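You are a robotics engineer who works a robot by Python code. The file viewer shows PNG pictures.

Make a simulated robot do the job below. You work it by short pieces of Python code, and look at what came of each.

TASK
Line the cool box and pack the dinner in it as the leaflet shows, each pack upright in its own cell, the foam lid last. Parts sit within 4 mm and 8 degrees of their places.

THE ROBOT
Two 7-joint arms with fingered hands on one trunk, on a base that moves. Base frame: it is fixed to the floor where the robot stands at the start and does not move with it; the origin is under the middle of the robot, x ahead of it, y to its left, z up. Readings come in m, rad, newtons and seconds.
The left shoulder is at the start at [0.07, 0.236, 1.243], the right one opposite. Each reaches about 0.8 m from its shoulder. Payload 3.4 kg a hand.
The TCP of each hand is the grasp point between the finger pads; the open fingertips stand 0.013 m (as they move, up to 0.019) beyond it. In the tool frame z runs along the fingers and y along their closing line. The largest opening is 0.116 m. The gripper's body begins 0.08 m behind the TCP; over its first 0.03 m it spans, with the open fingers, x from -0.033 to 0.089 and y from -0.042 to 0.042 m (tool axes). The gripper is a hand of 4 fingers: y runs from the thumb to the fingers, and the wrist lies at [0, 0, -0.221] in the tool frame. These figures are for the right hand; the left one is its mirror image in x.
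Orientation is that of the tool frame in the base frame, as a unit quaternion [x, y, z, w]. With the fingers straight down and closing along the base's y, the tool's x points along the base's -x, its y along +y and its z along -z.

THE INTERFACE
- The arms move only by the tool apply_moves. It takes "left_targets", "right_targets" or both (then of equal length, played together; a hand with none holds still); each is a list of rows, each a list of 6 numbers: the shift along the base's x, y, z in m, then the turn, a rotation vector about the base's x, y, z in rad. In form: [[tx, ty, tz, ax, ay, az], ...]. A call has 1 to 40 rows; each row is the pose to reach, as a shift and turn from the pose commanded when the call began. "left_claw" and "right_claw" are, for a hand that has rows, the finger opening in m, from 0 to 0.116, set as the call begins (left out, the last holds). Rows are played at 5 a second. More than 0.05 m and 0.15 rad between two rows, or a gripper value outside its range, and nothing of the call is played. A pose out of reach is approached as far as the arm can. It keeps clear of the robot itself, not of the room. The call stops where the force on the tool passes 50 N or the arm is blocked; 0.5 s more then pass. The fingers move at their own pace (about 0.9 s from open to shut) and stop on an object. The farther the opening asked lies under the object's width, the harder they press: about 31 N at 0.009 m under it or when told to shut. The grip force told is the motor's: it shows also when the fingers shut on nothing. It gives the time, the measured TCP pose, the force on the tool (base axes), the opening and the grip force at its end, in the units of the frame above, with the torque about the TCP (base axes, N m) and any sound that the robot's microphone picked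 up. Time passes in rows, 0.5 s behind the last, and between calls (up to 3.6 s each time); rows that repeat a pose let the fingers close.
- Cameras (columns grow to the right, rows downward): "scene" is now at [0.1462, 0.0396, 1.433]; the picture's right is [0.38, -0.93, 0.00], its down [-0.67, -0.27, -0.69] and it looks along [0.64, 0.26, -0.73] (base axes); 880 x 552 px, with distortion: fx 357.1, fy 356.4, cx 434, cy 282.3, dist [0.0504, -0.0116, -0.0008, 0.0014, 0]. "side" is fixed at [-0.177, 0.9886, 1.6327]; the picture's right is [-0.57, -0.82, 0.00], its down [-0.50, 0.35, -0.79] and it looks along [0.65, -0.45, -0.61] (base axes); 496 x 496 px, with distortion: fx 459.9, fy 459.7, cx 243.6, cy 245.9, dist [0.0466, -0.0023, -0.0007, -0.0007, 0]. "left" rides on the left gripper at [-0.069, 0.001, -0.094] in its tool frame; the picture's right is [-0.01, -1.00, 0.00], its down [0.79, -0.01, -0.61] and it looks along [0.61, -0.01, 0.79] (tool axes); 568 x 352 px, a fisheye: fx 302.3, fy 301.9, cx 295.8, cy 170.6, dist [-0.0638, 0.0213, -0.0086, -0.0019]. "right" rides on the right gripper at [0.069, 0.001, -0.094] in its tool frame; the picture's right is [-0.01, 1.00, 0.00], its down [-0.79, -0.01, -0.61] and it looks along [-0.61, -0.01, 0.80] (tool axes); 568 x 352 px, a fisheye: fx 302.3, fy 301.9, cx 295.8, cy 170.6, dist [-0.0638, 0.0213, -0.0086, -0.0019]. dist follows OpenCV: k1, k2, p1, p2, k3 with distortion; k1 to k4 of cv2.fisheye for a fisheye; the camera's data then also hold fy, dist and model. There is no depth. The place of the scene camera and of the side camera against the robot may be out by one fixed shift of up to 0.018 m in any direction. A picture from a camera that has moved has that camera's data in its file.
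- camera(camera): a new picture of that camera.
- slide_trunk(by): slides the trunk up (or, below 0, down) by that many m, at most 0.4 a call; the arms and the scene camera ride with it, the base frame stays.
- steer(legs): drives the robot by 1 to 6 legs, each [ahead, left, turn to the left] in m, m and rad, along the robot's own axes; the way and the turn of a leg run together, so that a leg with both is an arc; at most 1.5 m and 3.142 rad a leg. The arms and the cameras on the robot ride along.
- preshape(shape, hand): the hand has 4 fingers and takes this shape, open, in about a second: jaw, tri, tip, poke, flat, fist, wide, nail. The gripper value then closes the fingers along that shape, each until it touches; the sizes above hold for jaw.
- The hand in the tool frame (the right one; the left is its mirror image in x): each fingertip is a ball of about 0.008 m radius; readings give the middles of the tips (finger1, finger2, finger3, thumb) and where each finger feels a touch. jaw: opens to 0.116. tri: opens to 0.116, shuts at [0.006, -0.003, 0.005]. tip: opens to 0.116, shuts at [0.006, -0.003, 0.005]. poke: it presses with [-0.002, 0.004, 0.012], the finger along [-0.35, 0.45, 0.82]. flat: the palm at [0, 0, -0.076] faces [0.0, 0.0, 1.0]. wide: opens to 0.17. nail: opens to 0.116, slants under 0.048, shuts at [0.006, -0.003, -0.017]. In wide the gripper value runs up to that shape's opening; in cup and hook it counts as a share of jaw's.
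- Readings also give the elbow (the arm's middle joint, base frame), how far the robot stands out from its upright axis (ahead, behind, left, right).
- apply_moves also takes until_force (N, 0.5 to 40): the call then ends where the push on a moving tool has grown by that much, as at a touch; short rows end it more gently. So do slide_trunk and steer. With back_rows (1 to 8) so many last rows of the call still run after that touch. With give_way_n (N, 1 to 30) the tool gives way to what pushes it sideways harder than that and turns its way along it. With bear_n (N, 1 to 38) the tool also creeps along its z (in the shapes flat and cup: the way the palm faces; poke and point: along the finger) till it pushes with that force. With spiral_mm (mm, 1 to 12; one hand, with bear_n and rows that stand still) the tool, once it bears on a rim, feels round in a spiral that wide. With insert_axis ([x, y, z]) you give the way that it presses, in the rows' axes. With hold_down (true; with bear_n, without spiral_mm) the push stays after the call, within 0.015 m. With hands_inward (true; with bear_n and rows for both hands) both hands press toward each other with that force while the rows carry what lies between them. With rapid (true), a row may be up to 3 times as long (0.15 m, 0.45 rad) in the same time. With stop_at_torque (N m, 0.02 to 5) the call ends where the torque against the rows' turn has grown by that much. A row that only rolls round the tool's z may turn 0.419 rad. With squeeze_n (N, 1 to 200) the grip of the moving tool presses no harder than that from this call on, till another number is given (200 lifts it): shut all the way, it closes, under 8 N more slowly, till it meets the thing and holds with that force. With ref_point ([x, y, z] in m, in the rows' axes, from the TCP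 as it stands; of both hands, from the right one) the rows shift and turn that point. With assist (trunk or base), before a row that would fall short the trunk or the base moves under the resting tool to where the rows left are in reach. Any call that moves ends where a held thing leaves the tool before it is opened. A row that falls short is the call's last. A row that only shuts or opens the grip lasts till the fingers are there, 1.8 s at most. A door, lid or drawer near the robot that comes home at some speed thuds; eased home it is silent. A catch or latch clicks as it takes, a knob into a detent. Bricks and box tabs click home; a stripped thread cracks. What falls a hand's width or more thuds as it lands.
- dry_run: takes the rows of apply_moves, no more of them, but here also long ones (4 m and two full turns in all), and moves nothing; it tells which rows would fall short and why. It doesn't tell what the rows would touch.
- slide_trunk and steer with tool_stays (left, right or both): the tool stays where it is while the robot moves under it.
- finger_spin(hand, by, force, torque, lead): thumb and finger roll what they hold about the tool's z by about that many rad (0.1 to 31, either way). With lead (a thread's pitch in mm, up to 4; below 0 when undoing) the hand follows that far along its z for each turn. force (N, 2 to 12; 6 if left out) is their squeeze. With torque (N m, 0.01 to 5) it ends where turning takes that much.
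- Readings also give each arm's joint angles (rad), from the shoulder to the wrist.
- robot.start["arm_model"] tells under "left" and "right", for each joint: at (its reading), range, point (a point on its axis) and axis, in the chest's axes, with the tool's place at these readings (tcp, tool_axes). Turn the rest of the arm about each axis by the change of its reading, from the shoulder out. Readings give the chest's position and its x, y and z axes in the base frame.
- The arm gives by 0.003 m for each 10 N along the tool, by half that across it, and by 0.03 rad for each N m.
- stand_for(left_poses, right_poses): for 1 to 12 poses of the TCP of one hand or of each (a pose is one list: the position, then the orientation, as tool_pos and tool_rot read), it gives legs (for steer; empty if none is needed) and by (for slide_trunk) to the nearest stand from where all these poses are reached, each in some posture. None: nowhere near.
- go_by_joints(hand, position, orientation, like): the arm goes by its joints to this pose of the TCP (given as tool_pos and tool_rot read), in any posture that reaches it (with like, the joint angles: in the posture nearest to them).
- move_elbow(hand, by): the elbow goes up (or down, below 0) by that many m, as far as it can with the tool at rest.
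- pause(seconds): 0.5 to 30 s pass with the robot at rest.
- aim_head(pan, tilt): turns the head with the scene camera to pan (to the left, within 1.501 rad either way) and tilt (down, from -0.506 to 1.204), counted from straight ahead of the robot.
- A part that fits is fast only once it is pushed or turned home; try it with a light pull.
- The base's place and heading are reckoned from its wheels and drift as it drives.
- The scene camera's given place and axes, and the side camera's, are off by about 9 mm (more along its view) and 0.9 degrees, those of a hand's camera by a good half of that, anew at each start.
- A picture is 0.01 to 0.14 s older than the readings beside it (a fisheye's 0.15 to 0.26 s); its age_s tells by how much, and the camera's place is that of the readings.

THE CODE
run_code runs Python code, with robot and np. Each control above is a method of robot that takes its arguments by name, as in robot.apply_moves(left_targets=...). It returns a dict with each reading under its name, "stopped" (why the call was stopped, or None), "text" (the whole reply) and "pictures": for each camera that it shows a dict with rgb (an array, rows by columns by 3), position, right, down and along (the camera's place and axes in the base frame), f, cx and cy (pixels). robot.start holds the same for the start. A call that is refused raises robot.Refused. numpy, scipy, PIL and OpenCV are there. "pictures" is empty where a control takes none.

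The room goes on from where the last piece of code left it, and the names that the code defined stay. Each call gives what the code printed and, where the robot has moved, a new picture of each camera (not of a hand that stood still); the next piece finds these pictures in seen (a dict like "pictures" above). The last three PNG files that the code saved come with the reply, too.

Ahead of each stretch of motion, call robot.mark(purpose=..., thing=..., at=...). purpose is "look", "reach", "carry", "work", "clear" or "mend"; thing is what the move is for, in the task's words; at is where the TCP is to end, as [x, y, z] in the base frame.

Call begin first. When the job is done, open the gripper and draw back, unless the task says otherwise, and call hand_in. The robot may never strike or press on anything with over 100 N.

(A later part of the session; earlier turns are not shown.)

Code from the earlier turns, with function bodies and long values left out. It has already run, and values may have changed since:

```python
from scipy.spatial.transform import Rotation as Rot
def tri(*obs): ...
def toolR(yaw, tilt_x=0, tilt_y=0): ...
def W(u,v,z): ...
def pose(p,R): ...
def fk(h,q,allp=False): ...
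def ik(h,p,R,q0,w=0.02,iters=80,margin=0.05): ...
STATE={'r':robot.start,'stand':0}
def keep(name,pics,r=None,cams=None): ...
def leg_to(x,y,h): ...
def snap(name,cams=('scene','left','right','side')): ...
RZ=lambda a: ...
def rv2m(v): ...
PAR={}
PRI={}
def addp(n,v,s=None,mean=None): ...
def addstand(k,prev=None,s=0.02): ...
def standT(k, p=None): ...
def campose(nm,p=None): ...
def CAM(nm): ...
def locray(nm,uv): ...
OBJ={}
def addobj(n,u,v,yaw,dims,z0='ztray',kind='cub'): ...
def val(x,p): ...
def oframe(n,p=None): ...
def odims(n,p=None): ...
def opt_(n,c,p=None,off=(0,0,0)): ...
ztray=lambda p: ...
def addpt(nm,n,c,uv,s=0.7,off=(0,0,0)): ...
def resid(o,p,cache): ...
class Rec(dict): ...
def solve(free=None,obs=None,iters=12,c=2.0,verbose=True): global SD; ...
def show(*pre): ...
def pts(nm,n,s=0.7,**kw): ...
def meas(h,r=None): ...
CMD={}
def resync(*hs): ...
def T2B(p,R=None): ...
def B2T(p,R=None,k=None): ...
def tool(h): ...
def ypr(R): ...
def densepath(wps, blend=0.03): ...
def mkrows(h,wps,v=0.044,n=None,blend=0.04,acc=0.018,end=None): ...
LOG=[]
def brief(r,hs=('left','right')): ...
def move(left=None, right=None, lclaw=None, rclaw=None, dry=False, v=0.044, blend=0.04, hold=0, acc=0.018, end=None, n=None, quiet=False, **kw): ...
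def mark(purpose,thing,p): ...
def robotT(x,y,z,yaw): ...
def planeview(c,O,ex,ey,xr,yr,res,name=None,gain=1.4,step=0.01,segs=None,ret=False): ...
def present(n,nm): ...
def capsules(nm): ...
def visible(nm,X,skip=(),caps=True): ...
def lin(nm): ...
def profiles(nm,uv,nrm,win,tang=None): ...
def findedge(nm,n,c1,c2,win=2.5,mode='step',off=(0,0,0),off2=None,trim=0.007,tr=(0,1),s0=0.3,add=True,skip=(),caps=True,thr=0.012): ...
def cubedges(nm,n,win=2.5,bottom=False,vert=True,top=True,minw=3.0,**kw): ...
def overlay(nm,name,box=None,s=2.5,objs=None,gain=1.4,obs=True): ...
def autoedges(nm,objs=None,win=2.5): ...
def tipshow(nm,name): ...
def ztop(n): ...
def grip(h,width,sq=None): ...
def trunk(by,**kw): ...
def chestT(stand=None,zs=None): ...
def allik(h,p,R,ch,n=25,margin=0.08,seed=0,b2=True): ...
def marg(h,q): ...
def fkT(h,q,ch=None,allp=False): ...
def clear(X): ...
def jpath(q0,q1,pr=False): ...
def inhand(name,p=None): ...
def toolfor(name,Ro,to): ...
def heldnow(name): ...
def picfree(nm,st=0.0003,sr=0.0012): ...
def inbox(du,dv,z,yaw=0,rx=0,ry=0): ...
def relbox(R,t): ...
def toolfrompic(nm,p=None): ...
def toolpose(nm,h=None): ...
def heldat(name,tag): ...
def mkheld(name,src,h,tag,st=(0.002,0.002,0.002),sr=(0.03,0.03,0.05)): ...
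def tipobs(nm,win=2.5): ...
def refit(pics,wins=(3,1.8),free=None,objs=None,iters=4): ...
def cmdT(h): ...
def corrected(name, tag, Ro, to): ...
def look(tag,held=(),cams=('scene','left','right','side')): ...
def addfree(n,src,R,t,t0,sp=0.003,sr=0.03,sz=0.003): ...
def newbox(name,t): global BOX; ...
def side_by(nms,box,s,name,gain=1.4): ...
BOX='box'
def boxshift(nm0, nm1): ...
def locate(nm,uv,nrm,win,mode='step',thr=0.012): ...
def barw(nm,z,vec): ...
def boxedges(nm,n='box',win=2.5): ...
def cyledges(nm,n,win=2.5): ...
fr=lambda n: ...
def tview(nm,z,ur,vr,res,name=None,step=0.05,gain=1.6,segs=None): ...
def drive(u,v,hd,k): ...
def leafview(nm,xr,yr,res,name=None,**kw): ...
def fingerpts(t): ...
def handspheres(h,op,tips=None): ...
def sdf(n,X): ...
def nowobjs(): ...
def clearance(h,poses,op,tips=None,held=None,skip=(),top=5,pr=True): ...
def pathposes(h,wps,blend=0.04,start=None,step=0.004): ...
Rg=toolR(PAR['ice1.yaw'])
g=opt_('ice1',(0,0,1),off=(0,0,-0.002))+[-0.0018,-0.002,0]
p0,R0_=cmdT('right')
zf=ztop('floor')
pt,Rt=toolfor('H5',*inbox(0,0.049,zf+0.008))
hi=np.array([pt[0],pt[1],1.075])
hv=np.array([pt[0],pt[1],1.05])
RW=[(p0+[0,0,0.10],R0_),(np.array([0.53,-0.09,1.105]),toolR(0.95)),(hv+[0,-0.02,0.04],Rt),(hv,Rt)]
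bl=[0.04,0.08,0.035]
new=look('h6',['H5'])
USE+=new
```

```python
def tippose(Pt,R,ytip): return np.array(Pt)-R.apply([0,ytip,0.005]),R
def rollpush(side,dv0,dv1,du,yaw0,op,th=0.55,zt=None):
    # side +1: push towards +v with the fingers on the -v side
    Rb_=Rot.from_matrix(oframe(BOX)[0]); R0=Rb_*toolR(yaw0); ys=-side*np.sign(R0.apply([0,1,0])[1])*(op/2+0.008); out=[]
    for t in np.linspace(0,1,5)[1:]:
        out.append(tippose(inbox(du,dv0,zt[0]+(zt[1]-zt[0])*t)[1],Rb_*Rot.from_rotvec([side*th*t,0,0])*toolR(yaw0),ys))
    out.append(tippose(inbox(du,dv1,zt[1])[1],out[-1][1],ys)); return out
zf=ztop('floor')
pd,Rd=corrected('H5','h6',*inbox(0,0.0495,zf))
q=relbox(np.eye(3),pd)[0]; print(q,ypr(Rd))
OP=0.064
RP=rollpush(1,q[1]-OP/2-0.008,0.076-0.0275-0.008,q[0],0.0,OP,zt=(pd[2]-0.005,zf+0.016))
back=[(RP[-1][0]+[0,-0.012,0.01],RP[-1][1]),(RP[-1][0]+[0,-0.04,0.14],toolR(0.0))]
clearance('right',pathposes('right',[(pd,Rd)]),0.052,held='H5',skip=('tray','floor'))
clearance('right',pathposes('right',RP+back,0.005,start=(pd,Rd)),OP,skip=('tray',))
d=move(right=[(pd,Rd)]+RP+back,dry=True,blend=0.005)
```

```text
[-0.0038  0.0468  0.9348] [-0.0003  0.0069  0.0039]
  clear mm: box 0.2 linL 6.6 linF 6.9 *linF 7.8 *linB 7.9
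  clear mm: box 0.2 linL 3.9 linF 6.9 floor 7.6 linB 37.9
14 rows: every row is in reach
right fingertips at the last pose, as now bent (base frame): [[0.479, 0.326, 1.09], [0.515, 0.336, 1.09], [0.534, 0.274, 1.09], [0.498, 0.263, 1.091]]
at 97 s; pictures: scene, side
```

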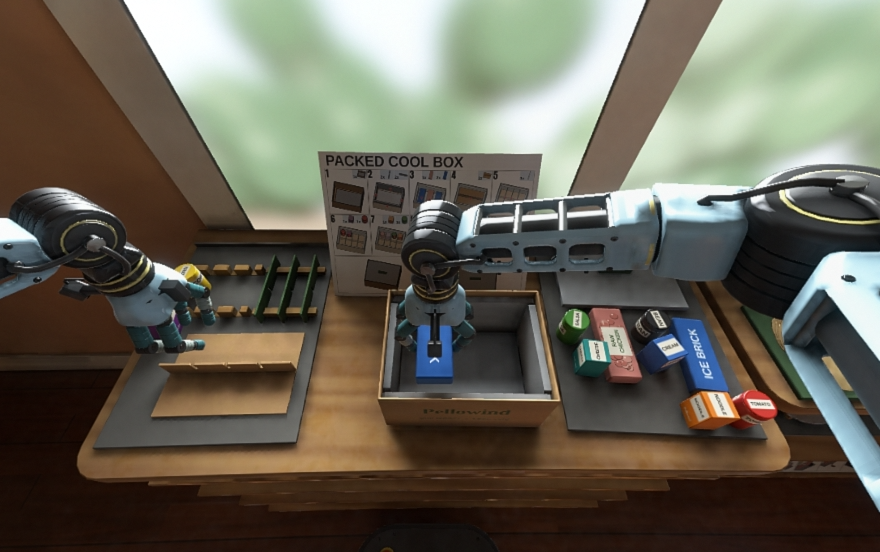

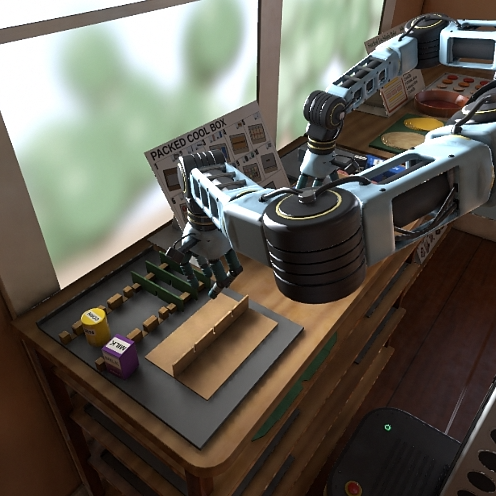

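```python
pd=pd+[0.001,0,0]
mark('carry','ice brick',pd)
r=move(right=[(pd+[0,0,0.006],Rd)],v=0.025,acc=0.012,end=0.008)
r=move(right=[(pd-[0,0,0.003],Rd)],v=0.003,acc=0.003,end=0.003,until_force=2.5)
new=look('d6',['H5'])
refit(new,(4,2),free=lambda n:n.startswith('d6_'))
print(relbox(*oframe('H5@d6')),toolfrompic('d6_right')[0],cmdT('right')[0])
overlay('d6_right','a.png',objs=['H5@d6','box','linL','linR','linB','floor'])
```

```text
t=98.5 stopped=None
 right uvz=[0.5721 0.1565 0.9404] ypr=[-0.0024  0.0059 -0.0009] F=[0.8, 0.3, -1.8] M=[0.02, -0.05, 0.02] open=0.0495 grip=19.8 q=[ 1.3   0.23 -1.94  1.45 -1.82  1.12  2.92] 
 chest z 1.3849 | right_touch: [[0.0178, 0.0288, 0.0048], [-0.0186, 0.0289, 0.0043], [-0.0187, -0.0269, 0.0047], [0.0188, -0.0275, 0.0033]] ; right joints allow a turn about the tool's z of: [0.175, -5.934]
t=99.8 stopped=stopped in row 4 (right hand): the force on the tool changed by as much as was asked; the commanded pose now lies on the row's line, as far along as the tool got
 right uvz=[0.5726 0.1578 0.9368] ypr=[-0.0024  0.0059 -0.0009] F=[-0.6, 0.3, -0.3] M=[-0.01, 0.06, -0.04] open=0.0495 grip=20.3 q=[ 1.29  0.22 -1.95  1.44 -1.82  1.11  2.91] 
 chest z 1.3849 | right_touch: [[0.019, 0.0275, 0.0041], [-0.0189, 0.0278, 0.0041], [-0.0191, -0.0275, 0.0051], [0.0187, -0.0279, 0.004]] ; right joints allow a turn about the tool's z of: [0.175, -5.934] ; stopped in row 4 (right hand): the force on the tool changed by as much as was asked; the commanded pose now lies on the row's line, as far along as the tool got
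d6_scene 140 rms 0.31 | d6_left 79 rms 0.34 | d6_right 12 rms 0.41 | d6_side 92 rms 0.23 | 
(array([0.0009, 0.0475, 0.9151]), array([ 0.    , -0.0006, -0.003 ])) [0.5728 0.1552 0.9364] [0.5726 0.1578 0.9368]
at 100 s; pictures: scene, right, side, a.png
```

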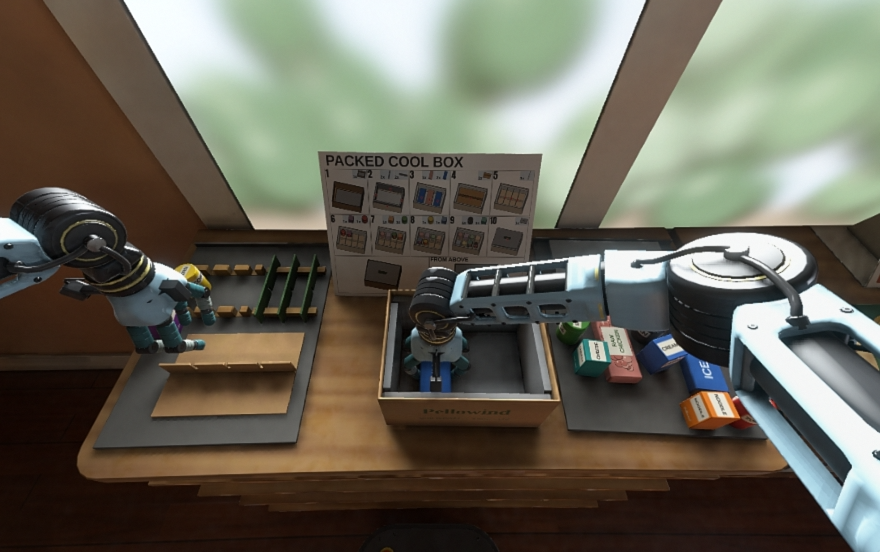

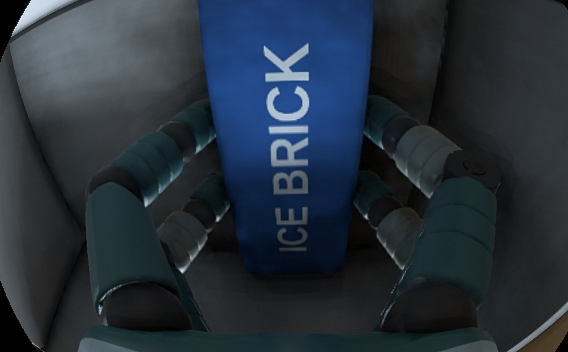

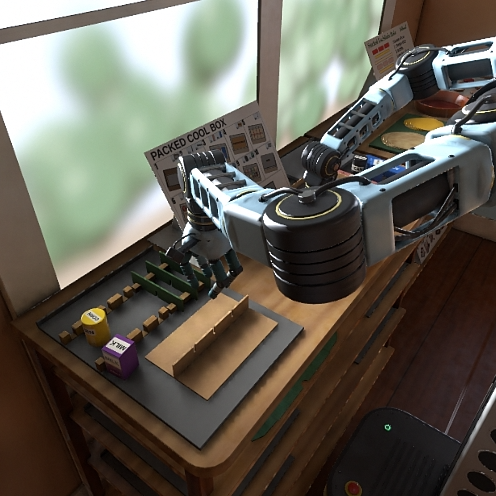

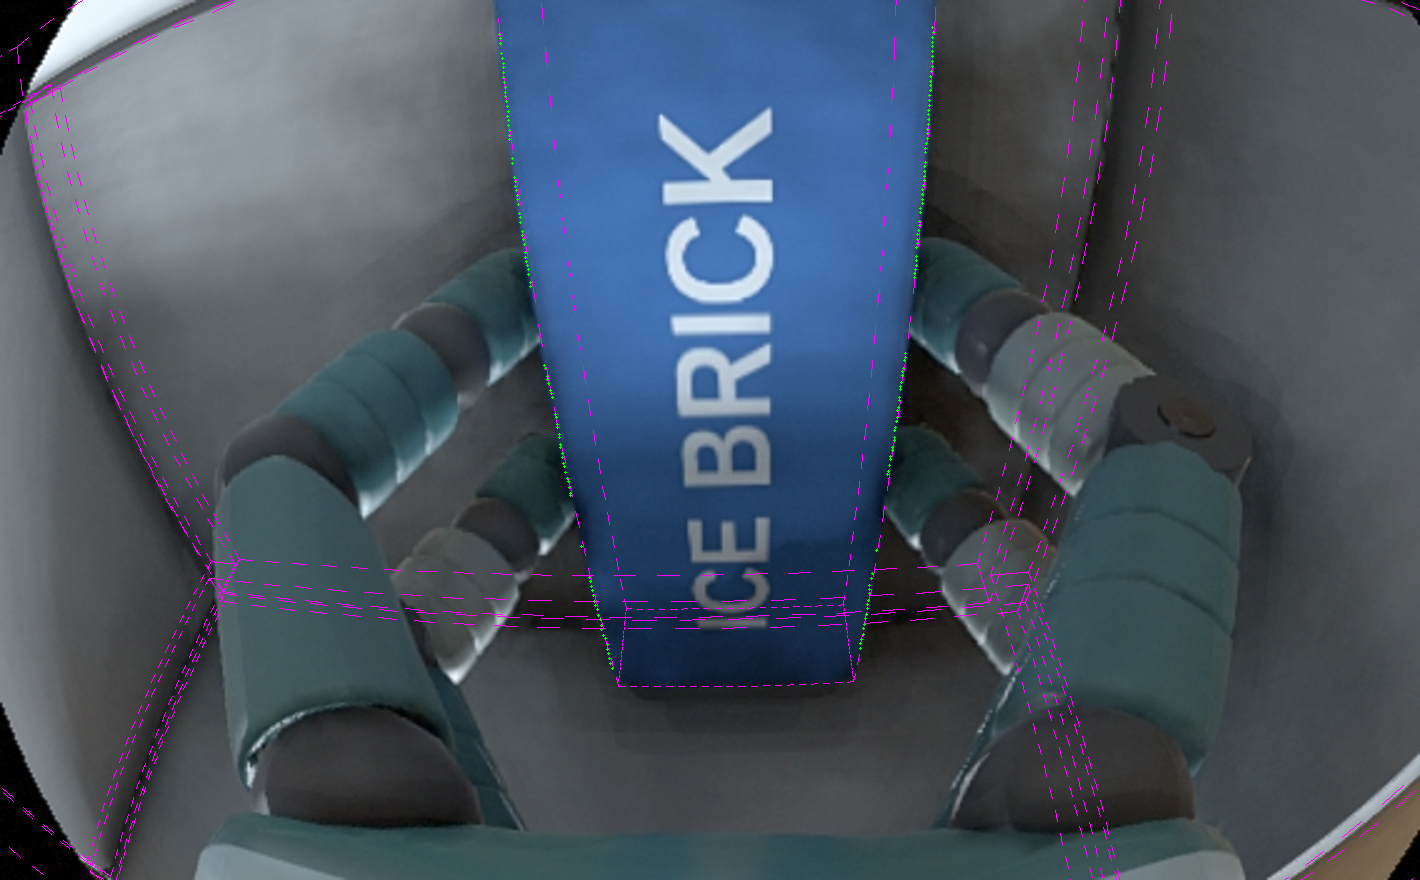

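```python
CMD['right']=T2B([pd[0],pd[1],0.9365],Rd)
_move=move
def move(left=None,right=None,**kw):
    c0=dict(CMD); r=_move(left=left,right=right,**kw)
    if not kw.get('dry') and r['stopped'] and 'lies on the row' in r['stopped']:
        a=LOG[-1][0]
        for h in('left','right'):
            if h+'_targets' in a:
                rows=np.r_[np.zeros((1,6)),np.array(a[h+'_targets'])]; t=np.linspace(0,len(rows)-1,len(rows)*40)
                Y=np.array([np.interp(t,np.arange(len(rows)),rows[:,j]) for j in range(6)]).T
                y=Y[np.argmin(np.linalg.norm(c0[h][0]+Y[:,:3]-meas(h)[0],axis=1))]; CMD[h]=(c0[h][0]+y[:3],Rot.from_rotvec(y[3:])*c0[h][1])
    return r
def runrows(h,poses,claw=None,**kw):
    # explicit rows from table-frame poses
    p0,R0=CMD[h]; B=[T2B(p,R) for p,R in poses]; a={h+'_targets':[np.round(np.r_[p-p0,(R*R0.inv()).as_rotvec()],5).tolist() for p,R in B]}
    if claw is not None: a[h+'_claw']=claw
    r=robot.apply_moves(**a,**kw); STATE['r']=r; LOG.append((a,kw,r['text'])); CMD[h]=B[-1]
    if r['stopped']: resync(h)
    brief(r,[h]); return r
def lerp(a,b,ts): 
    rv=(b[1]*a[1].inv()).as_rotvec(); return [(a[0]+(b[0]-a[0])*t,Rot.from_rotvec(rv*t)*a[1]) for t in ts]
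ZF=0.915; PAR['fl.H']=ZF-PAR['zt']
q=relbox(np.eye(3),pd)[0]
RP=rollpush(1,q[1]-OP/2-0.008,0.076-0.0275-0.008,q[0],0.0,OP,zt=(0.9315,ZF+0.016))
rows=RP[:4]+lerp(RP[3],RP[4],[0.2,0.45,0.7,0.9,1.0])
mark('work','ice brick',rows[-1][0])
r=runrows('right',rows,claw=OP)
new=look('p6')
addfree('iceL','ice1',*inbox(0,0.076,ZF),r['clock']); PRI['iceL.rx']=PRI['iceL.ry']=(0,1e-4); PRI['iceL.z']=(ZF,0.0005)
refit(new,(4,2),free=lambda n:n.startswith('p6_') or n.startswith('iceL'))
print(relbox(*oframe('iceL')))
overlay('p6_right','a.png',objs=['iceL','box','linL','linB','floor']); overlay('p6_scene','b.png',(360,270,580,440),6,objs=['iceL','box'],obs=False)
```

```text
t=101.9 stopped=None
 right uvz=[0.5732 0.1818 0.9561] ypr=[-0.0042  0.0007  0.518 ] F=[0.6, -0.9, 0.3] M=[-0.06, 0.0, 0.0] open=0.0652 grip=0.1 q=[ 1.14  0.53 -1.78  1.59 -1.68  0.68  2.58] 
 chest z 1.3861 | right_touch: [-, -, -, [0.0194, -0.0341, 0.0089]] ; right joints allow a turn about the tool's z of: [0.349, -5.585]
p6_scene 177 rms 0.31 | p6_left 81 rms 0.33 | p6_right 18 rms 0.12 | p6_side 94 rms 0.23 | 
(array([-0.0016,  0.0756,  0.9148]), array([-0.    ,  0.    ,  0.0087]))
at 102 s; pictures: scene, right, side, a.png, b.png
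```

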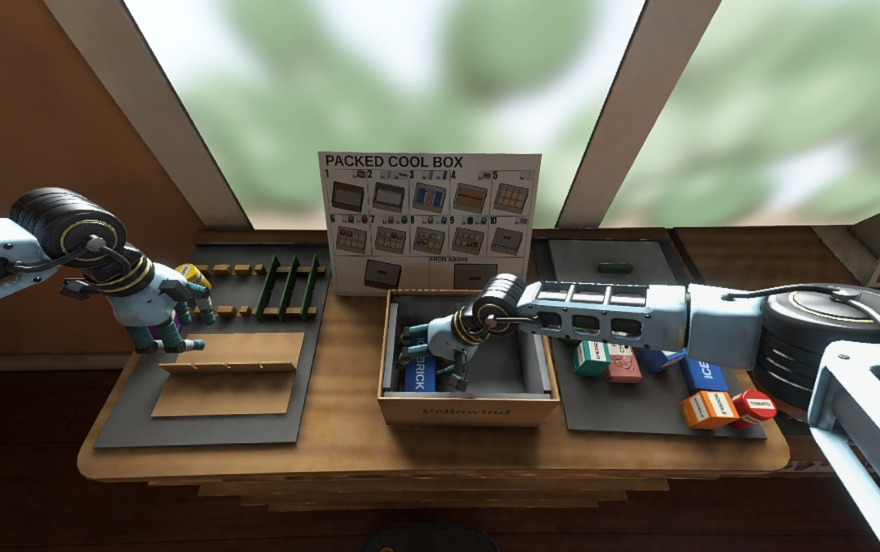

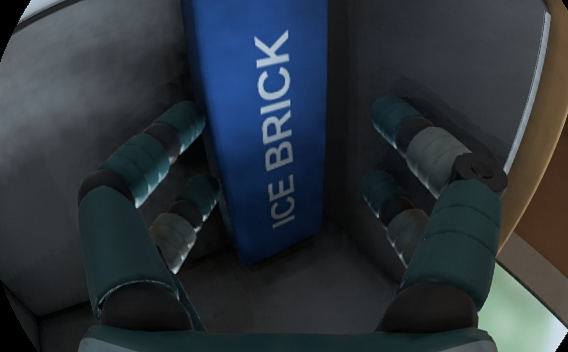

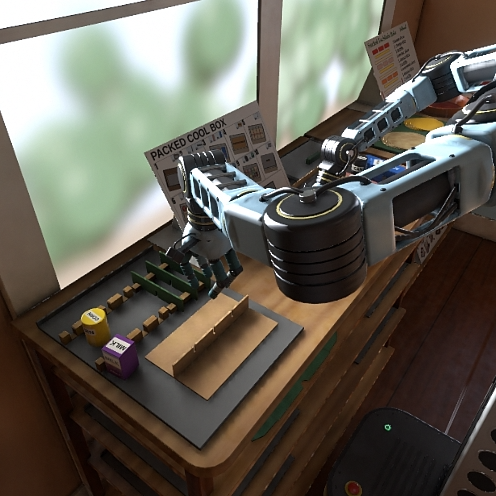

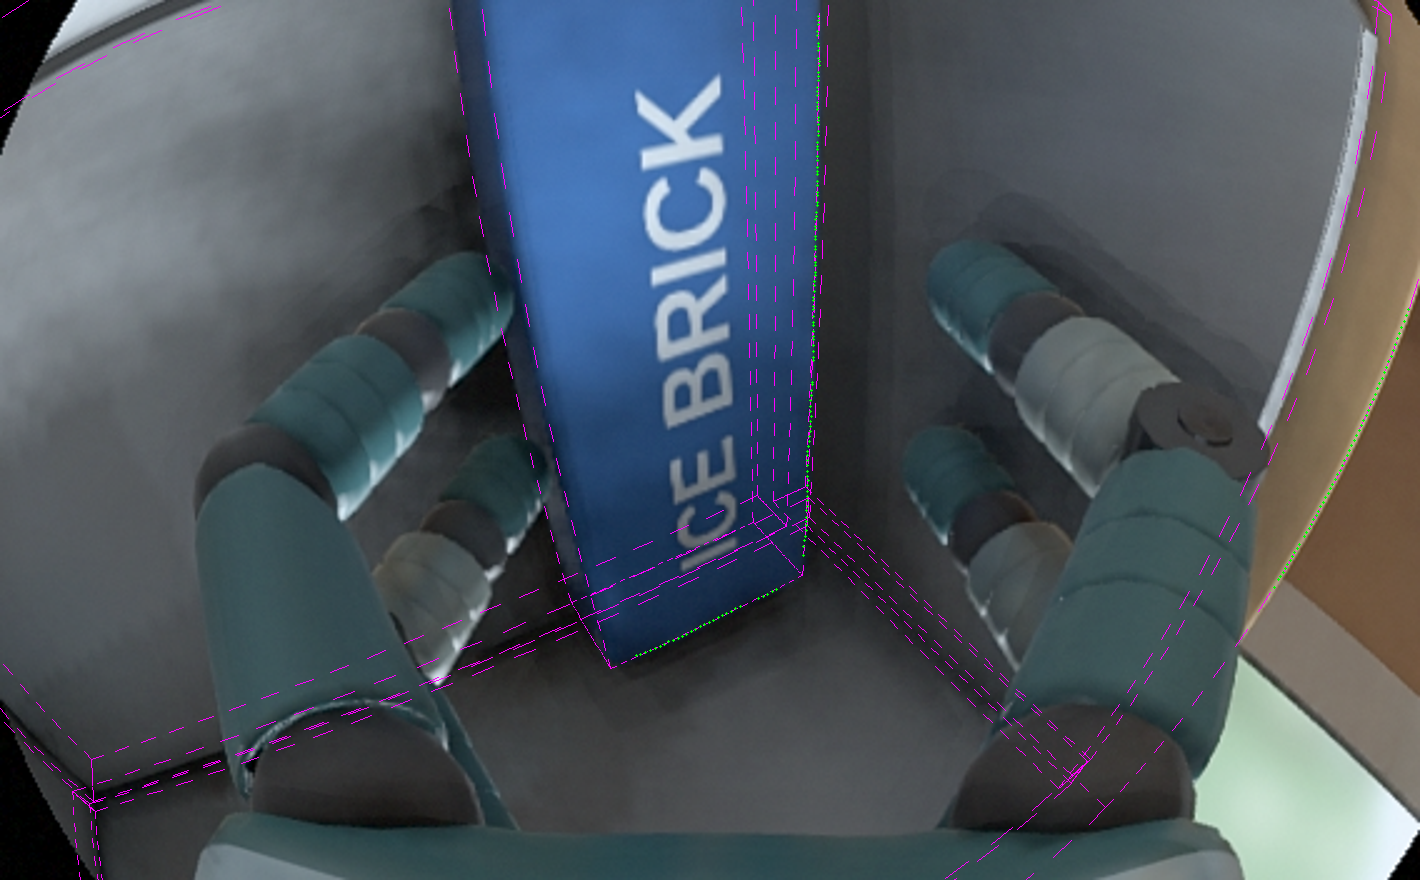

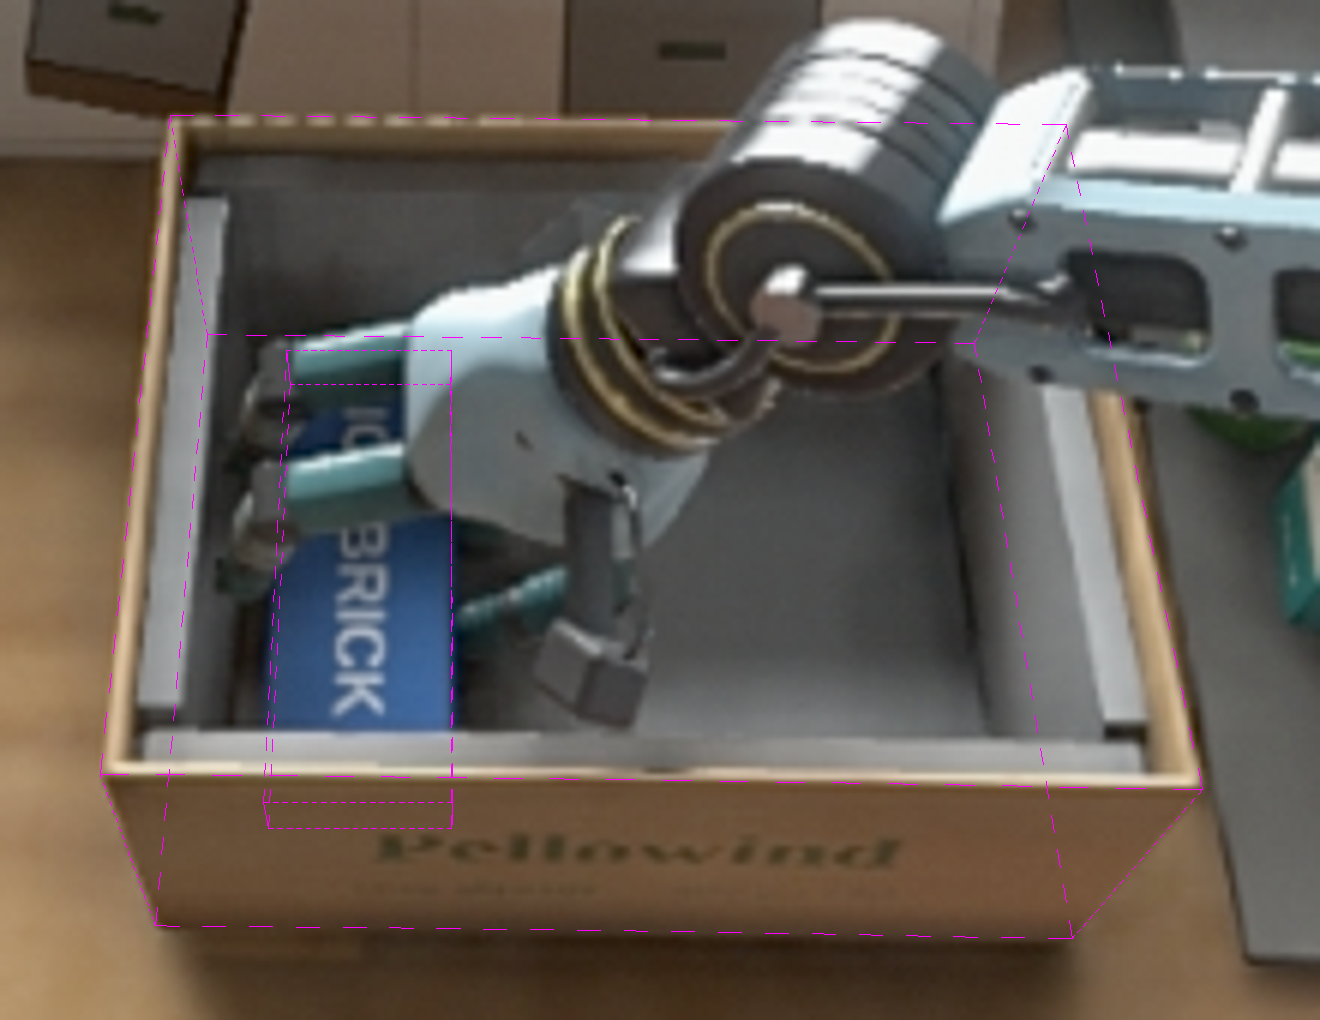

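```python
USE+=new
y2=PAR['ice2.yaw']
for sh in(0.0,0.006,0.012):
  for off in(0,0.008,0.012,0.016,0.02):
    op=min(0.116,0.0555+2*(off+0.003)); g=opt_('ice2',(0,0,1),off=(sh,-off,-0.002)); Rg=toolR(y2)
    a=clearance('right',[(g+[0,0,z],Rg) for z in np.arange(0,0.06,0.004)],op,pr=False); b=clearance('right',[(g,Rg)],0.052,pr=False)
    print(sh,off,round(op,3),' '.join('%s %.1f/%.1f'%(n,1000*a[n],1000*b[n]) for n in['cream','bean','tomato','noodle']))
```

```text
0.0 0 0.061 cream -11.7/-10.0 bean 0.7/2.2 tomato 53.6/53.4 noodle 51.6/51.6
0.0 0.008 0.077 cream -6.6/-2.9 bean 5.5/9.2 tomato 53.6/53.6 noodle 52.1/52.1
0.0 0.012 0.085 cream -3.8/0.7 bean 8.3/12.8 tomato 53.3/53.3 noodle 52.7/52.7
0.0 0.016 0.093 cream -0.6/4.3 bean 11.5/16.5 tomato 53.1/53.1 noodle 53.5/53.5
0.0 0.02 0.102 cream 2.9/7.9 bean 15.0/20.2 tomato 52.9/52.9 noodle 54.5/54.5
0.006 0 0.061 cream -9.1/-7.4 bean -2.3/-0.6 tomato 55.7/55.7 noodle 53.2/53.2
0.006 0.008 0.077 cream -4.0/-0.2 bean 2.9/6.9 tomato 54.5/54.5 noodle 53.7/53.7
0.006 0.012 0.085 cream -1.1/3.4 bean 6.0/10.7 tomato 54.1/54.1 noodle 54.2/54.2
0.006 0.016 0.093 cream 2.0/7.0 bean 9.3/14.5 tomato 53.8/53.8 noodle 55.0/55.0
0.006 0.02 0.102 cream 5.5/10.6 bean 13.0/18.4 tomato 53.6/53.6 noodle 56.0/56.0
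0.012 0 0.061 cream -6.4/-4.8 bean -4.3/-2.4 tomato 57.2/57.2 noodle 55.3/55.3
0.012 0.008 0.077 cream -1.4/2.4 bean 1.3/5.4 tomato 55.8/55.8 noodle 55.7/55.7
0.012 0.012 0.085 cream 1.5/6.0 bean 4.4/9.3 tomato 55.4/55.4 noodle 56.3/56.3
0.012 0.016 0.093 cream 4.7/9.6 bean 7.9/13.3 tomato 55.0/55.0 noodle 57.0/57.0
0.012 0.02 0.102 cream 8.1/13.2 bean 11.7/17.2 tomato 54.8/54.8 noodle 58.0/58.0
at 102 s; pictures: none, as the robot has not moved
```

```python
print(back)
for n in ['ice2','chicken','cheese','cream','noodle','salsa','bean','tomato','milk','corn','lid','iceL','shelf','div1','div2','div3']:
    R,t=oframe(n); print(n,np.round(t,4),np.round(Rot.from_matrix(R).as_euler('xyz'),3),np.round(odims(n),4))
overlay(look('t0',cams=('scene',))[0],'o.png',s=1.6,obs=False)
```

```text
[(array([0.5714, 0.1686, 0.9651]), Rotation.from_matrix(array([[-1.    , -0.0002, -0.0001],
                            [-0.0002,  0.8525,  0.5227],
                            [-0.    ,  0.5227, -0.8525]]))), (array([0.5714, 0.1406, 1.0951]), Rotation.from_matrix(array([[-1.,  0.,  0.],
                            [ 0.,  1.,  0.],
                            [ 0.,  0., -1.]])))]
ice2 [ 0.6095 -0.3406  0.9076] [ 0.     0.    -0.107] [0.1481 0.0545 0.0236]
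chicken [ 0.6282 -0.1918  0.9076] [ 0.     0.    -0.013] [0.1461 0.0539 0.0243]
cheese [ 0.589  -0.1315  0.9076] [ 0.     0.    -0.116] [0.0404 0.0418 0.0647]
cream [ 0.5988 -0.2621  0.9076] [0.    0.    0.348] [0.0404 0.0418 0.0647]
noodle [ 0.4981 -0.3012  0.9076] [ 0.     0.    -0.031] [0.0404 0.0418 0.0647]
salsa [ 0.655  -0.112   0.9076] [0. 0. 0.] [0.0456 0.0456 0.0618]
bean [ 0.6562 -0.262   0.9076] [0. 0. 0.] [0.0456 0.0456 0.0618]
tomato [ 0.5015 -0.3652  0.9076] [ 0.  0. -0.] [0.0456 0.0456 0.0618]
milk [0.6596 0.6941 0.9076] [0.    0.    0.153] [0.0404 0.0418 0.0647]
corn [0.7564 0.676  0.9076] [0. 0. 0.] [0.0456 0.0456 0.0618]
lid [ 0.813  -0.2457  0.9076] [ 0.     0.    -0.018] [0.1863 0.2572 0.0114]
iceL [0.5736 0.1843 0.9148] [-0.     0.     0.009] [0.1481 0.0545 0.0236]
shelf [0.5688 0.5372 0.9076] [0.    0.    0.022] [0.1599 0.23   0.0029]
div1 [0.7514 0.5197 0.9076] [0.    0.    0.024] [0.1584 0.0037 0.0374]
div2 [0.7526 0.4747 0.9076] [0.    0.    0.022] [0.1584 0.0037 0.0374]
div3 [0.7529 0.4296 0.9076] [0.    0.    0.023] [0.1584 0.0037 0.0374]
at 102 s; pictures: o.png
```

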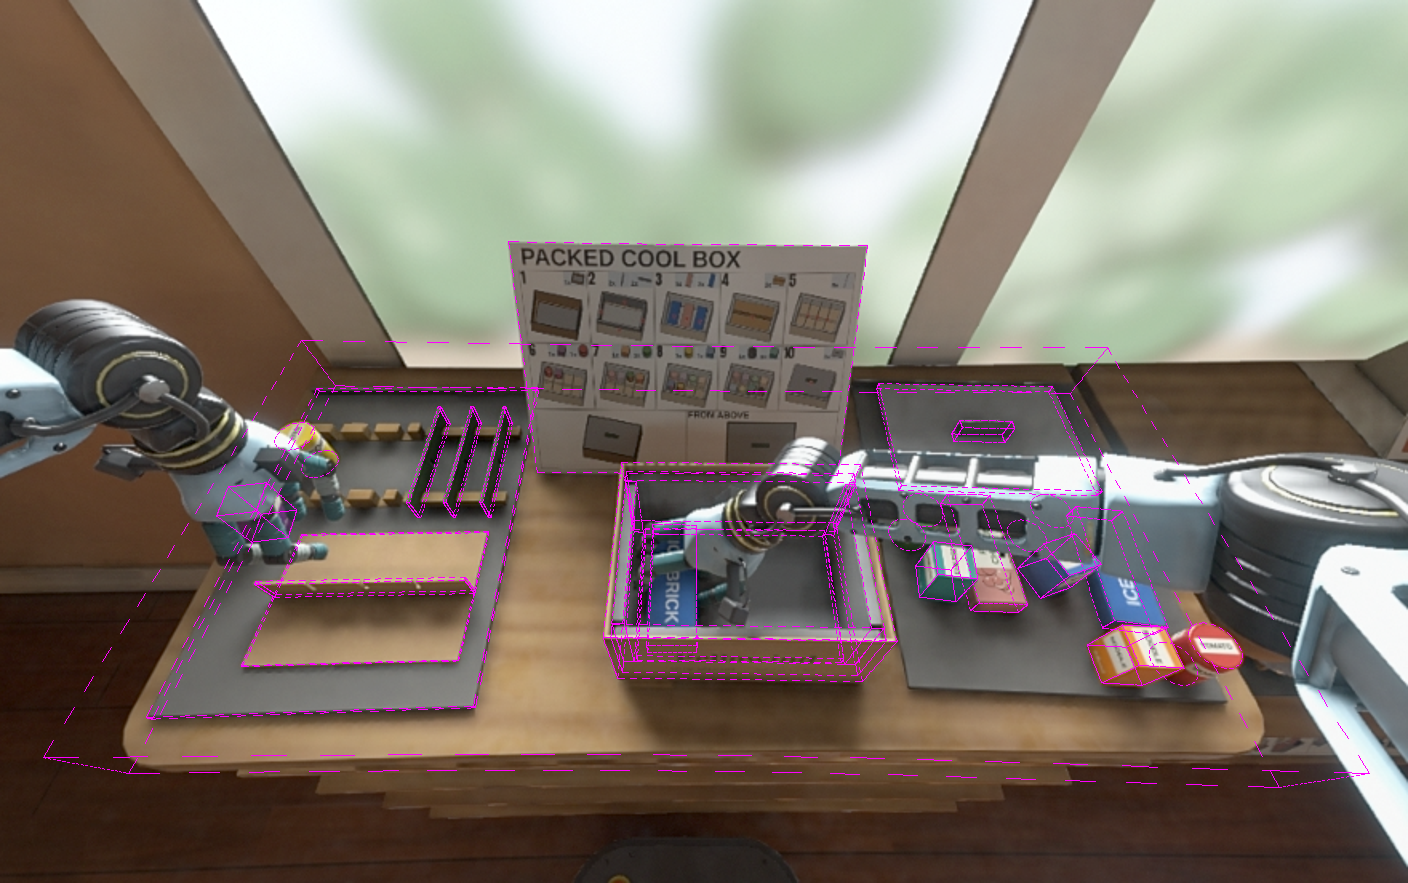

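```python
y2=PAR['ice2.yaw']
for sh in (0.004,0.008,0.012):
  for off,op in ((0.014,0.090),(0.016,0.094),(0.018,0.098),(0.02,0.102)):
    G=opt_('ice2',(0,0,1),off=(sh,-off,-0.002)); R=toolR(y2)
    ps=[(G+[0,0,z],R) for z in np.arange(0,0.08,0.004)]
    print(sh,off,op,end=''); clearance('right',ps,op,top=4)
    print('      closed',end=''); clearance('right',ps,0.050,top=3,skip=('ice2',))
```

```text
0.004 0.014 0.09  clear mm: cream -0.5 ice2 3.7 bean 8.2 tray 8.6
      closed  clear mm: cream 4.7 tray 8.6 bean 13.6
0.004 0.016 0.094  clear mm: cream 1.1 ice2 3.7 tray 8.6 bean 9.9
      closed  clear mm: cream 6.5 tray 8.6 bean 15.5
0.004 0.018 0.098  clear mm: cream 2.8 ice2 3.4 tray 8.6 bean 11.7
      closed  clear mm: cream 8.3 tray 8.6 bean 17.5
0.004 0.02 0.102  clear mm: ice2 3.1 cream 4.6 tray 8.6 bean 13.6
      closed  clear mm: tray 8.6 cream 10.1 bean 19.4
0.008 0.014 0.09  clear mm: cream 1.3 ice2 3.8 bean 7.0 tray 8.6
      closed  clear mm: cream 6.4 tray 8.6 bean 12.5
0.008 0.016 0.094  clear mm: cream 2.9 ice2 3.7 tray 8.6 bean 8.7
      closed  clear mm: cream 8.2 tray 8.6 bean 14.5
0.008 0.018 0.098  clear mm: ice2 3.4 cream 4.6 tray 8.6 bean 10.5
      closed  clear mm: tray 8.6 cream 10.0 bean 16.4
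0.008 0.02 0.102  clear mm: ice2 3.1 cream 6.4 tray 8.6 bean 12.5
      closed  clear mm: tray 8.6 cream 11.8 bean 18.4
0.012 0.014 0.09  clear mm: cream 3.0 ice2 3.7 bean 6.1 tray 8.6
      closed  clear mm: cream 8.2 tray 8.6 bean 11.7
0.012 0.016 0.094  clear mm: ice2 3.7 cream 4.6 bean 7.8 tray 8.6
      closed  clear mm: tray 8.6 cream 10.0 bean 13.7
0.012 0.018 0.098  clear mm: ice2 3.4 cream 6.3 tray 8.6 bean 9.7
      closed  clear mm: tray 8.6 cream 11.8 bean 15.7
0.012 0.02 0.102  clear mm: ice2 3.1 cream 8.1 tray 8.6 bean 11.7
      closed  clear mm: tray 8.6 cream 13.6 bean 17.7
at 102 s; pictures: none, as the robot has not moved
```

```python
SH,OFF,OP2=0.009,0.017,0.096
G=opt_('ice2',(0,0,1),off=(SH,-OFF,-0.002)); RG=toolR(y2)
hov=(G+[0,0,0.085],RG)
wps=back+[(np.array([0.595,-0.10,1.10]),toolR(-0.03)),(G+[0,0.02,0.14],RG),hov]
clearance('right',pathposes('right',wps,blend=[0.01,0.05,0.05,0.05]),0.064)
r=move(right=wps,blend=[0.01,0.05,0.05,0.05],dry=True)
if 'fall short' not in r['text'] or 'no row' in r['text'].lower() or True:
    print(r['text'])
```

```text
clear mm: iceL -0.3 linL 1.4 box 2.6 floor 8.0 linF 8.6
19 rows: every row is in reach
right fingertips at the last pose, as now bent (base frame): [[0.67, -0.129, 1.009], [0.707, -0.122, 1.009], [0.722, -0.201, 1.009], [0.685, -0.208, 1.009]]
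every row is in reach
right fingertips at the last pose, as now bent (base frame): [[0.67, -0.129, 1.009], [0.707, -0.122, 1.009], [0.722, -0.201, 1.009], [0.685, -0.208, 1.009]]
at 102 s; pictures: scene, side
```

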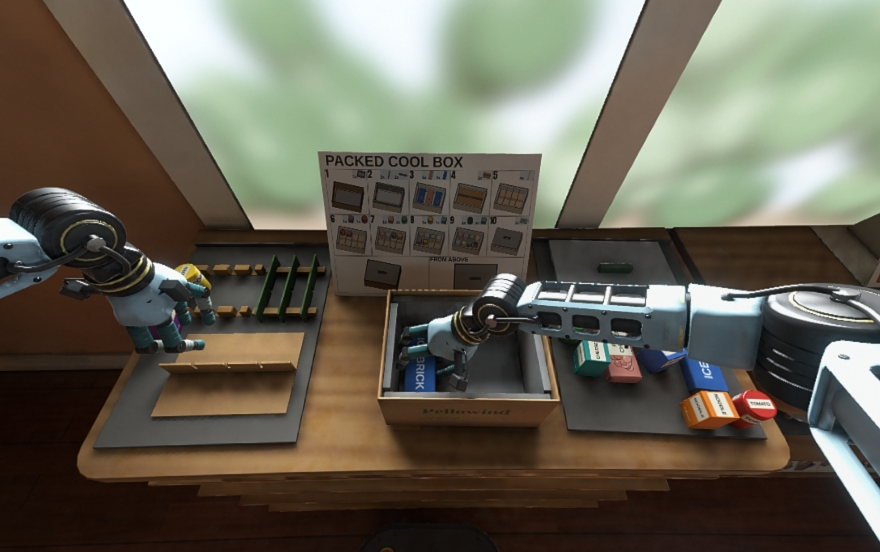

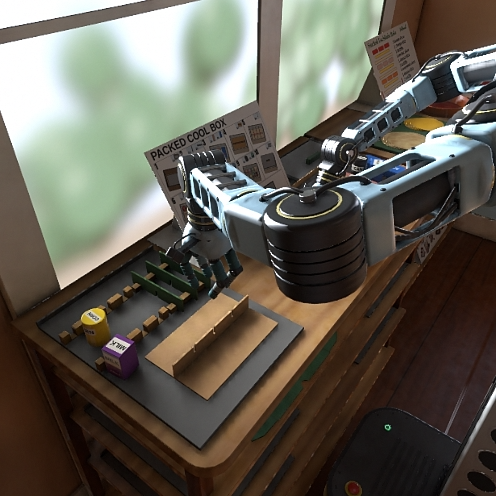

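```python
P_=pathposes('right',wps,blend=[0.01,0.05,0.05,0.05])
clearance('right',P_[:1],0.064); clearance('right',P_[4:],0.064)
mark('reach','second ice brick',G)
r=move(right=wps,blend=[0.01,0.05,0.05,0.05])
new=look('r5',cams=('scene','right','side'))
refit(new,free=lambda n:n.startswith('r5_') or n.split('.')[0] in('ice2','cream','bean','tomato','noodle','iceL','chicken'))
for n in ['ice2','cream','bean','tomato','noodle','chicken','iceL']:
    R,t=oframe(n); print(n,np.round(t,4),np.round(Rot.from_matrix(R).as_euler('xyz'),3))
print(relbox(*oframe('iceL')))
overlay('r5_right','o.png',s=2.4,obs=False); overlay('r5_scene','o2.png',box=(360,260,800,460),s=3.2,obs=False)
```

```text
clear mm: iceL -0.3 linL 1.4 box 2.6 floor 8.0 linF 8.6
  clear mm: box 10.1 iceL 11.4 linL 12.5 floor 18.5 linF 19.4
t=106.8 stopped=None
 right uvz=[ 0.6166 -0.3573  1.0155] ypr=[-0.1093 -0.0004 -0.002 ] F=[0.5, 0.0, 0.5] M=[0.01, -0.02, -0.04] open=0.0635 grip=0.2 q=[ 1.41  1.22 -1.87  1.18 -1.45  1.14  1.63] 
 chest z 1.3867 | right joints allow a turn about the tool's z of: [1.396, -4.538]
r5_scene 323 rms 0.38 | r5_right 120 rms 0.46 | r5_side 102 rms 0.23 | 
ice2 [ 0.6092 -0.3403  0.9076] [ 0.     0.    -0.102]
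cream [ 0.5988 -0.2619  0.9076] [0.    0.    0.348]
bean [ 0.6565 -0.2623  0.9076] [0. 0. 0.]
tomato [ 0.5014 -0.3651  0.9076] [ 0.  0. -0.]
noodle [ 0.498  -0.3012  0.9076] [ 0.     0.    -0.037]
chicken [ 0.6285 -0.1922  0.9076] [ 0.     0.    -0.019]
iceL [0.5732 0.1842 0.915 ] [-0.    -0.     0.008]
(array([-0.002 ,  0.0755,  0.915 ]), array([-0.    , -0.    ,  0.0073]))
at 107 s; pictures: scene, right, side, o.png, o2.png
```

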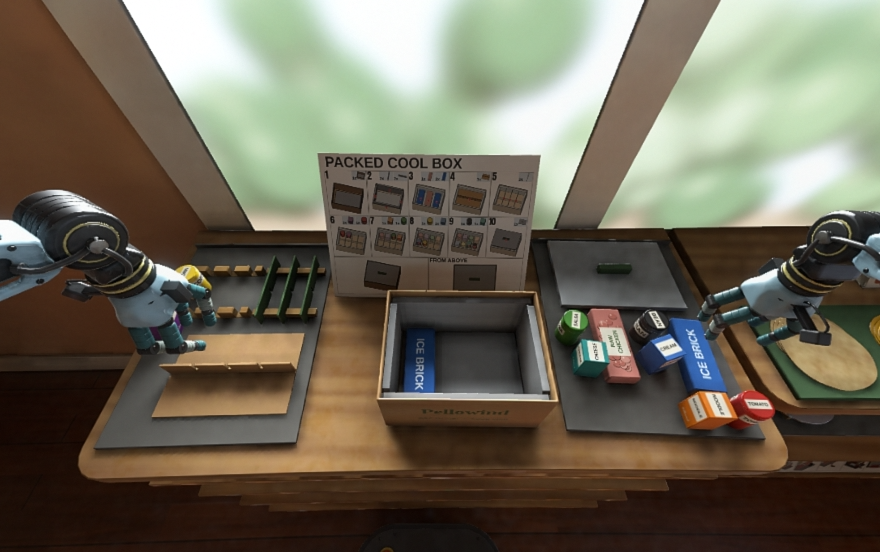

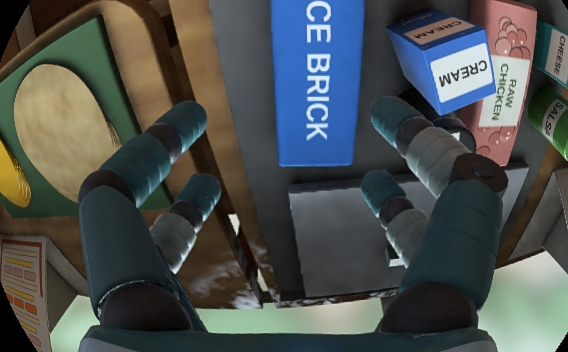

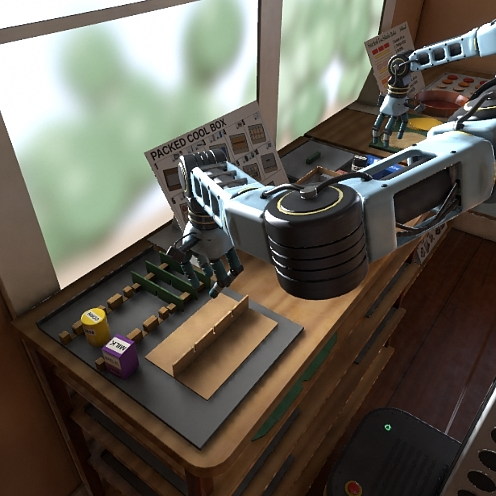

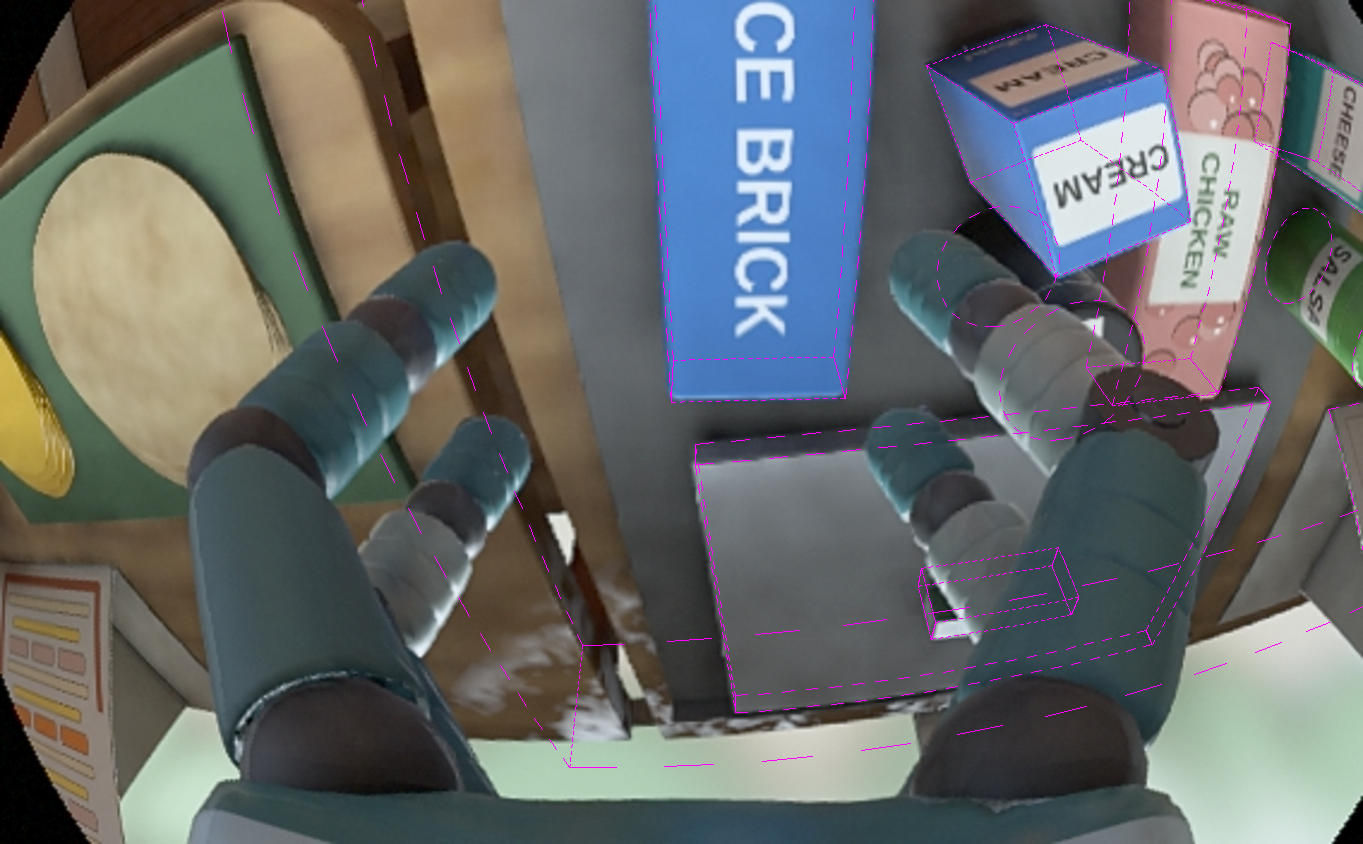

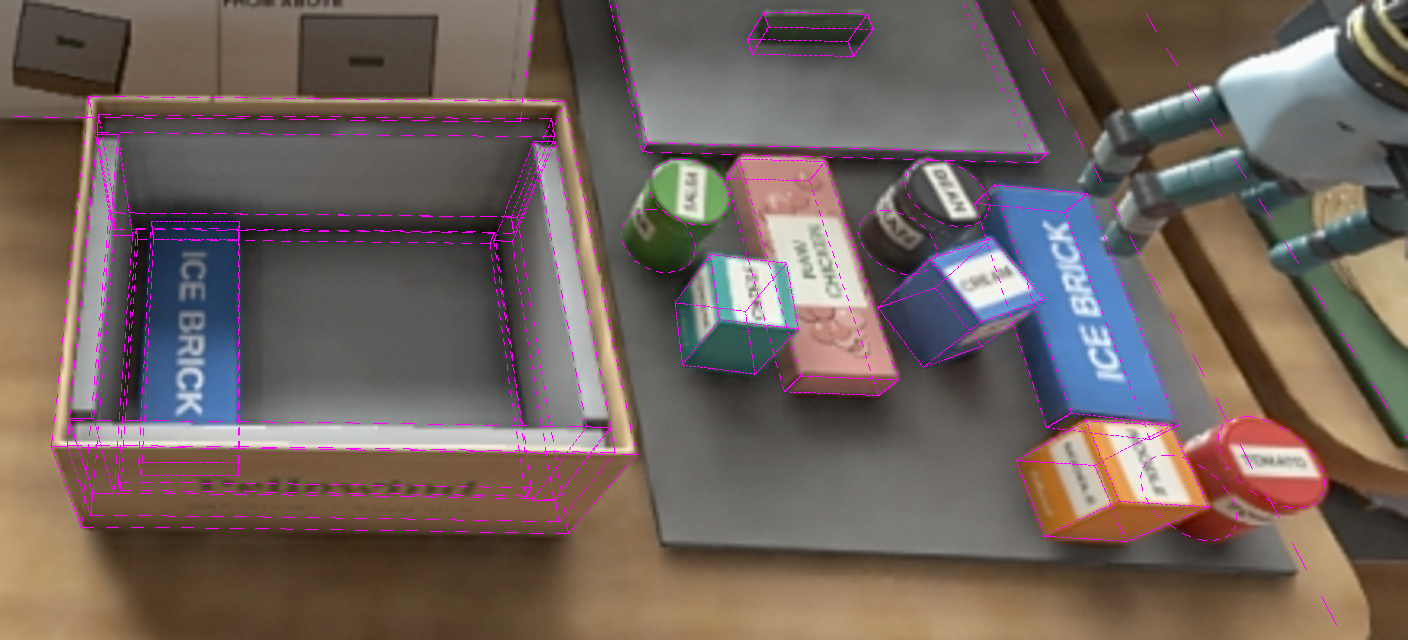

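```python
y2=PAR['ice2.yaw']; G=opt_('ice2',(0,0,1),off=(SH,-OFF,-0.002)); RG=toolR(y2)
wps=[(G+[0,0,0.06],RG),(G,RG)]
clearance('right',pathposes('right',wps),OP2)
mark('reach','second ice brick',G)
r=move(right=wps,rclaw=OP2,v=0.03,acc=0.012,end=0.006)
print(r['right_touch'] if 'right_touch' in r else '')
if not r['stopped']:
    look('g7',cams=('right',))
    mkheld('H6','ice2','right','g7',st=(0.002,0.002,0.002))
    r=grip('right',0.0,20)
    print(r.get('right_touch'))
```

```text
clear mm: ice2 3.6 cream 3.9 tray 8.6 bean 8.9 tomato 54.3
t=108.5 stopped=None
 right uvz=[ 0.6162 -0.3565  0.928 ] ypr=[-0.0992 -0.002   0.0004] F=[0.1, -0.2, 0.8] M=[0.0, 0.05, 0.04] open=0.0947 grip=0.0 q=[ 1.18  1.03 -1.85  0.91 -1.32  0.96  1.51] 
 chest z 1.3867 | right joints allow a turn about the tool's z of: [1.571, -4.538]

t=110.7 stopped=None
 right uvz=[ 0.6163 -0.3567  0.928 ] ypr=[-0.1012 -0.002   0.0004] F=[-0.3, 0.4, 0.6] M=[0.02, -0.01, -0.01] open=0.0501 grip=20.4 q=[ 1.18  1.03 -1.86  0.91 -1.33  0.96  1.51] 
 chest z 1.3867 | left_mean force: [-0.04, -0.2, -0.1] ; right_mean force: [0.12, 0.51, -0.12] ; right_touch: [[0.019, 0.0313, 0.0052], [-0.0176, 0.0311, 0.0048], [-0.0193, -0.025, 0.0052], [0.0181, -0.024, 0.0048]] ; right joints allow a turn about the tool's z of: [1.571, -4.538]
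 tips [[0.0193, 0.0378, 0.005], [-0.0196, 0.0369, 0.006], [-0.0196, -0.0317, 0.0058], [0.0197, -0.0317, 0.0046]]
[[0.019, 0.0313, 0.0052], [-0.0176, 0.0311, 0.0048], [-0.0193, -0.025, 0.0052], [0.0181, -0.024, 0.0048]]
at 111 s; pictures: scene, right, side
```

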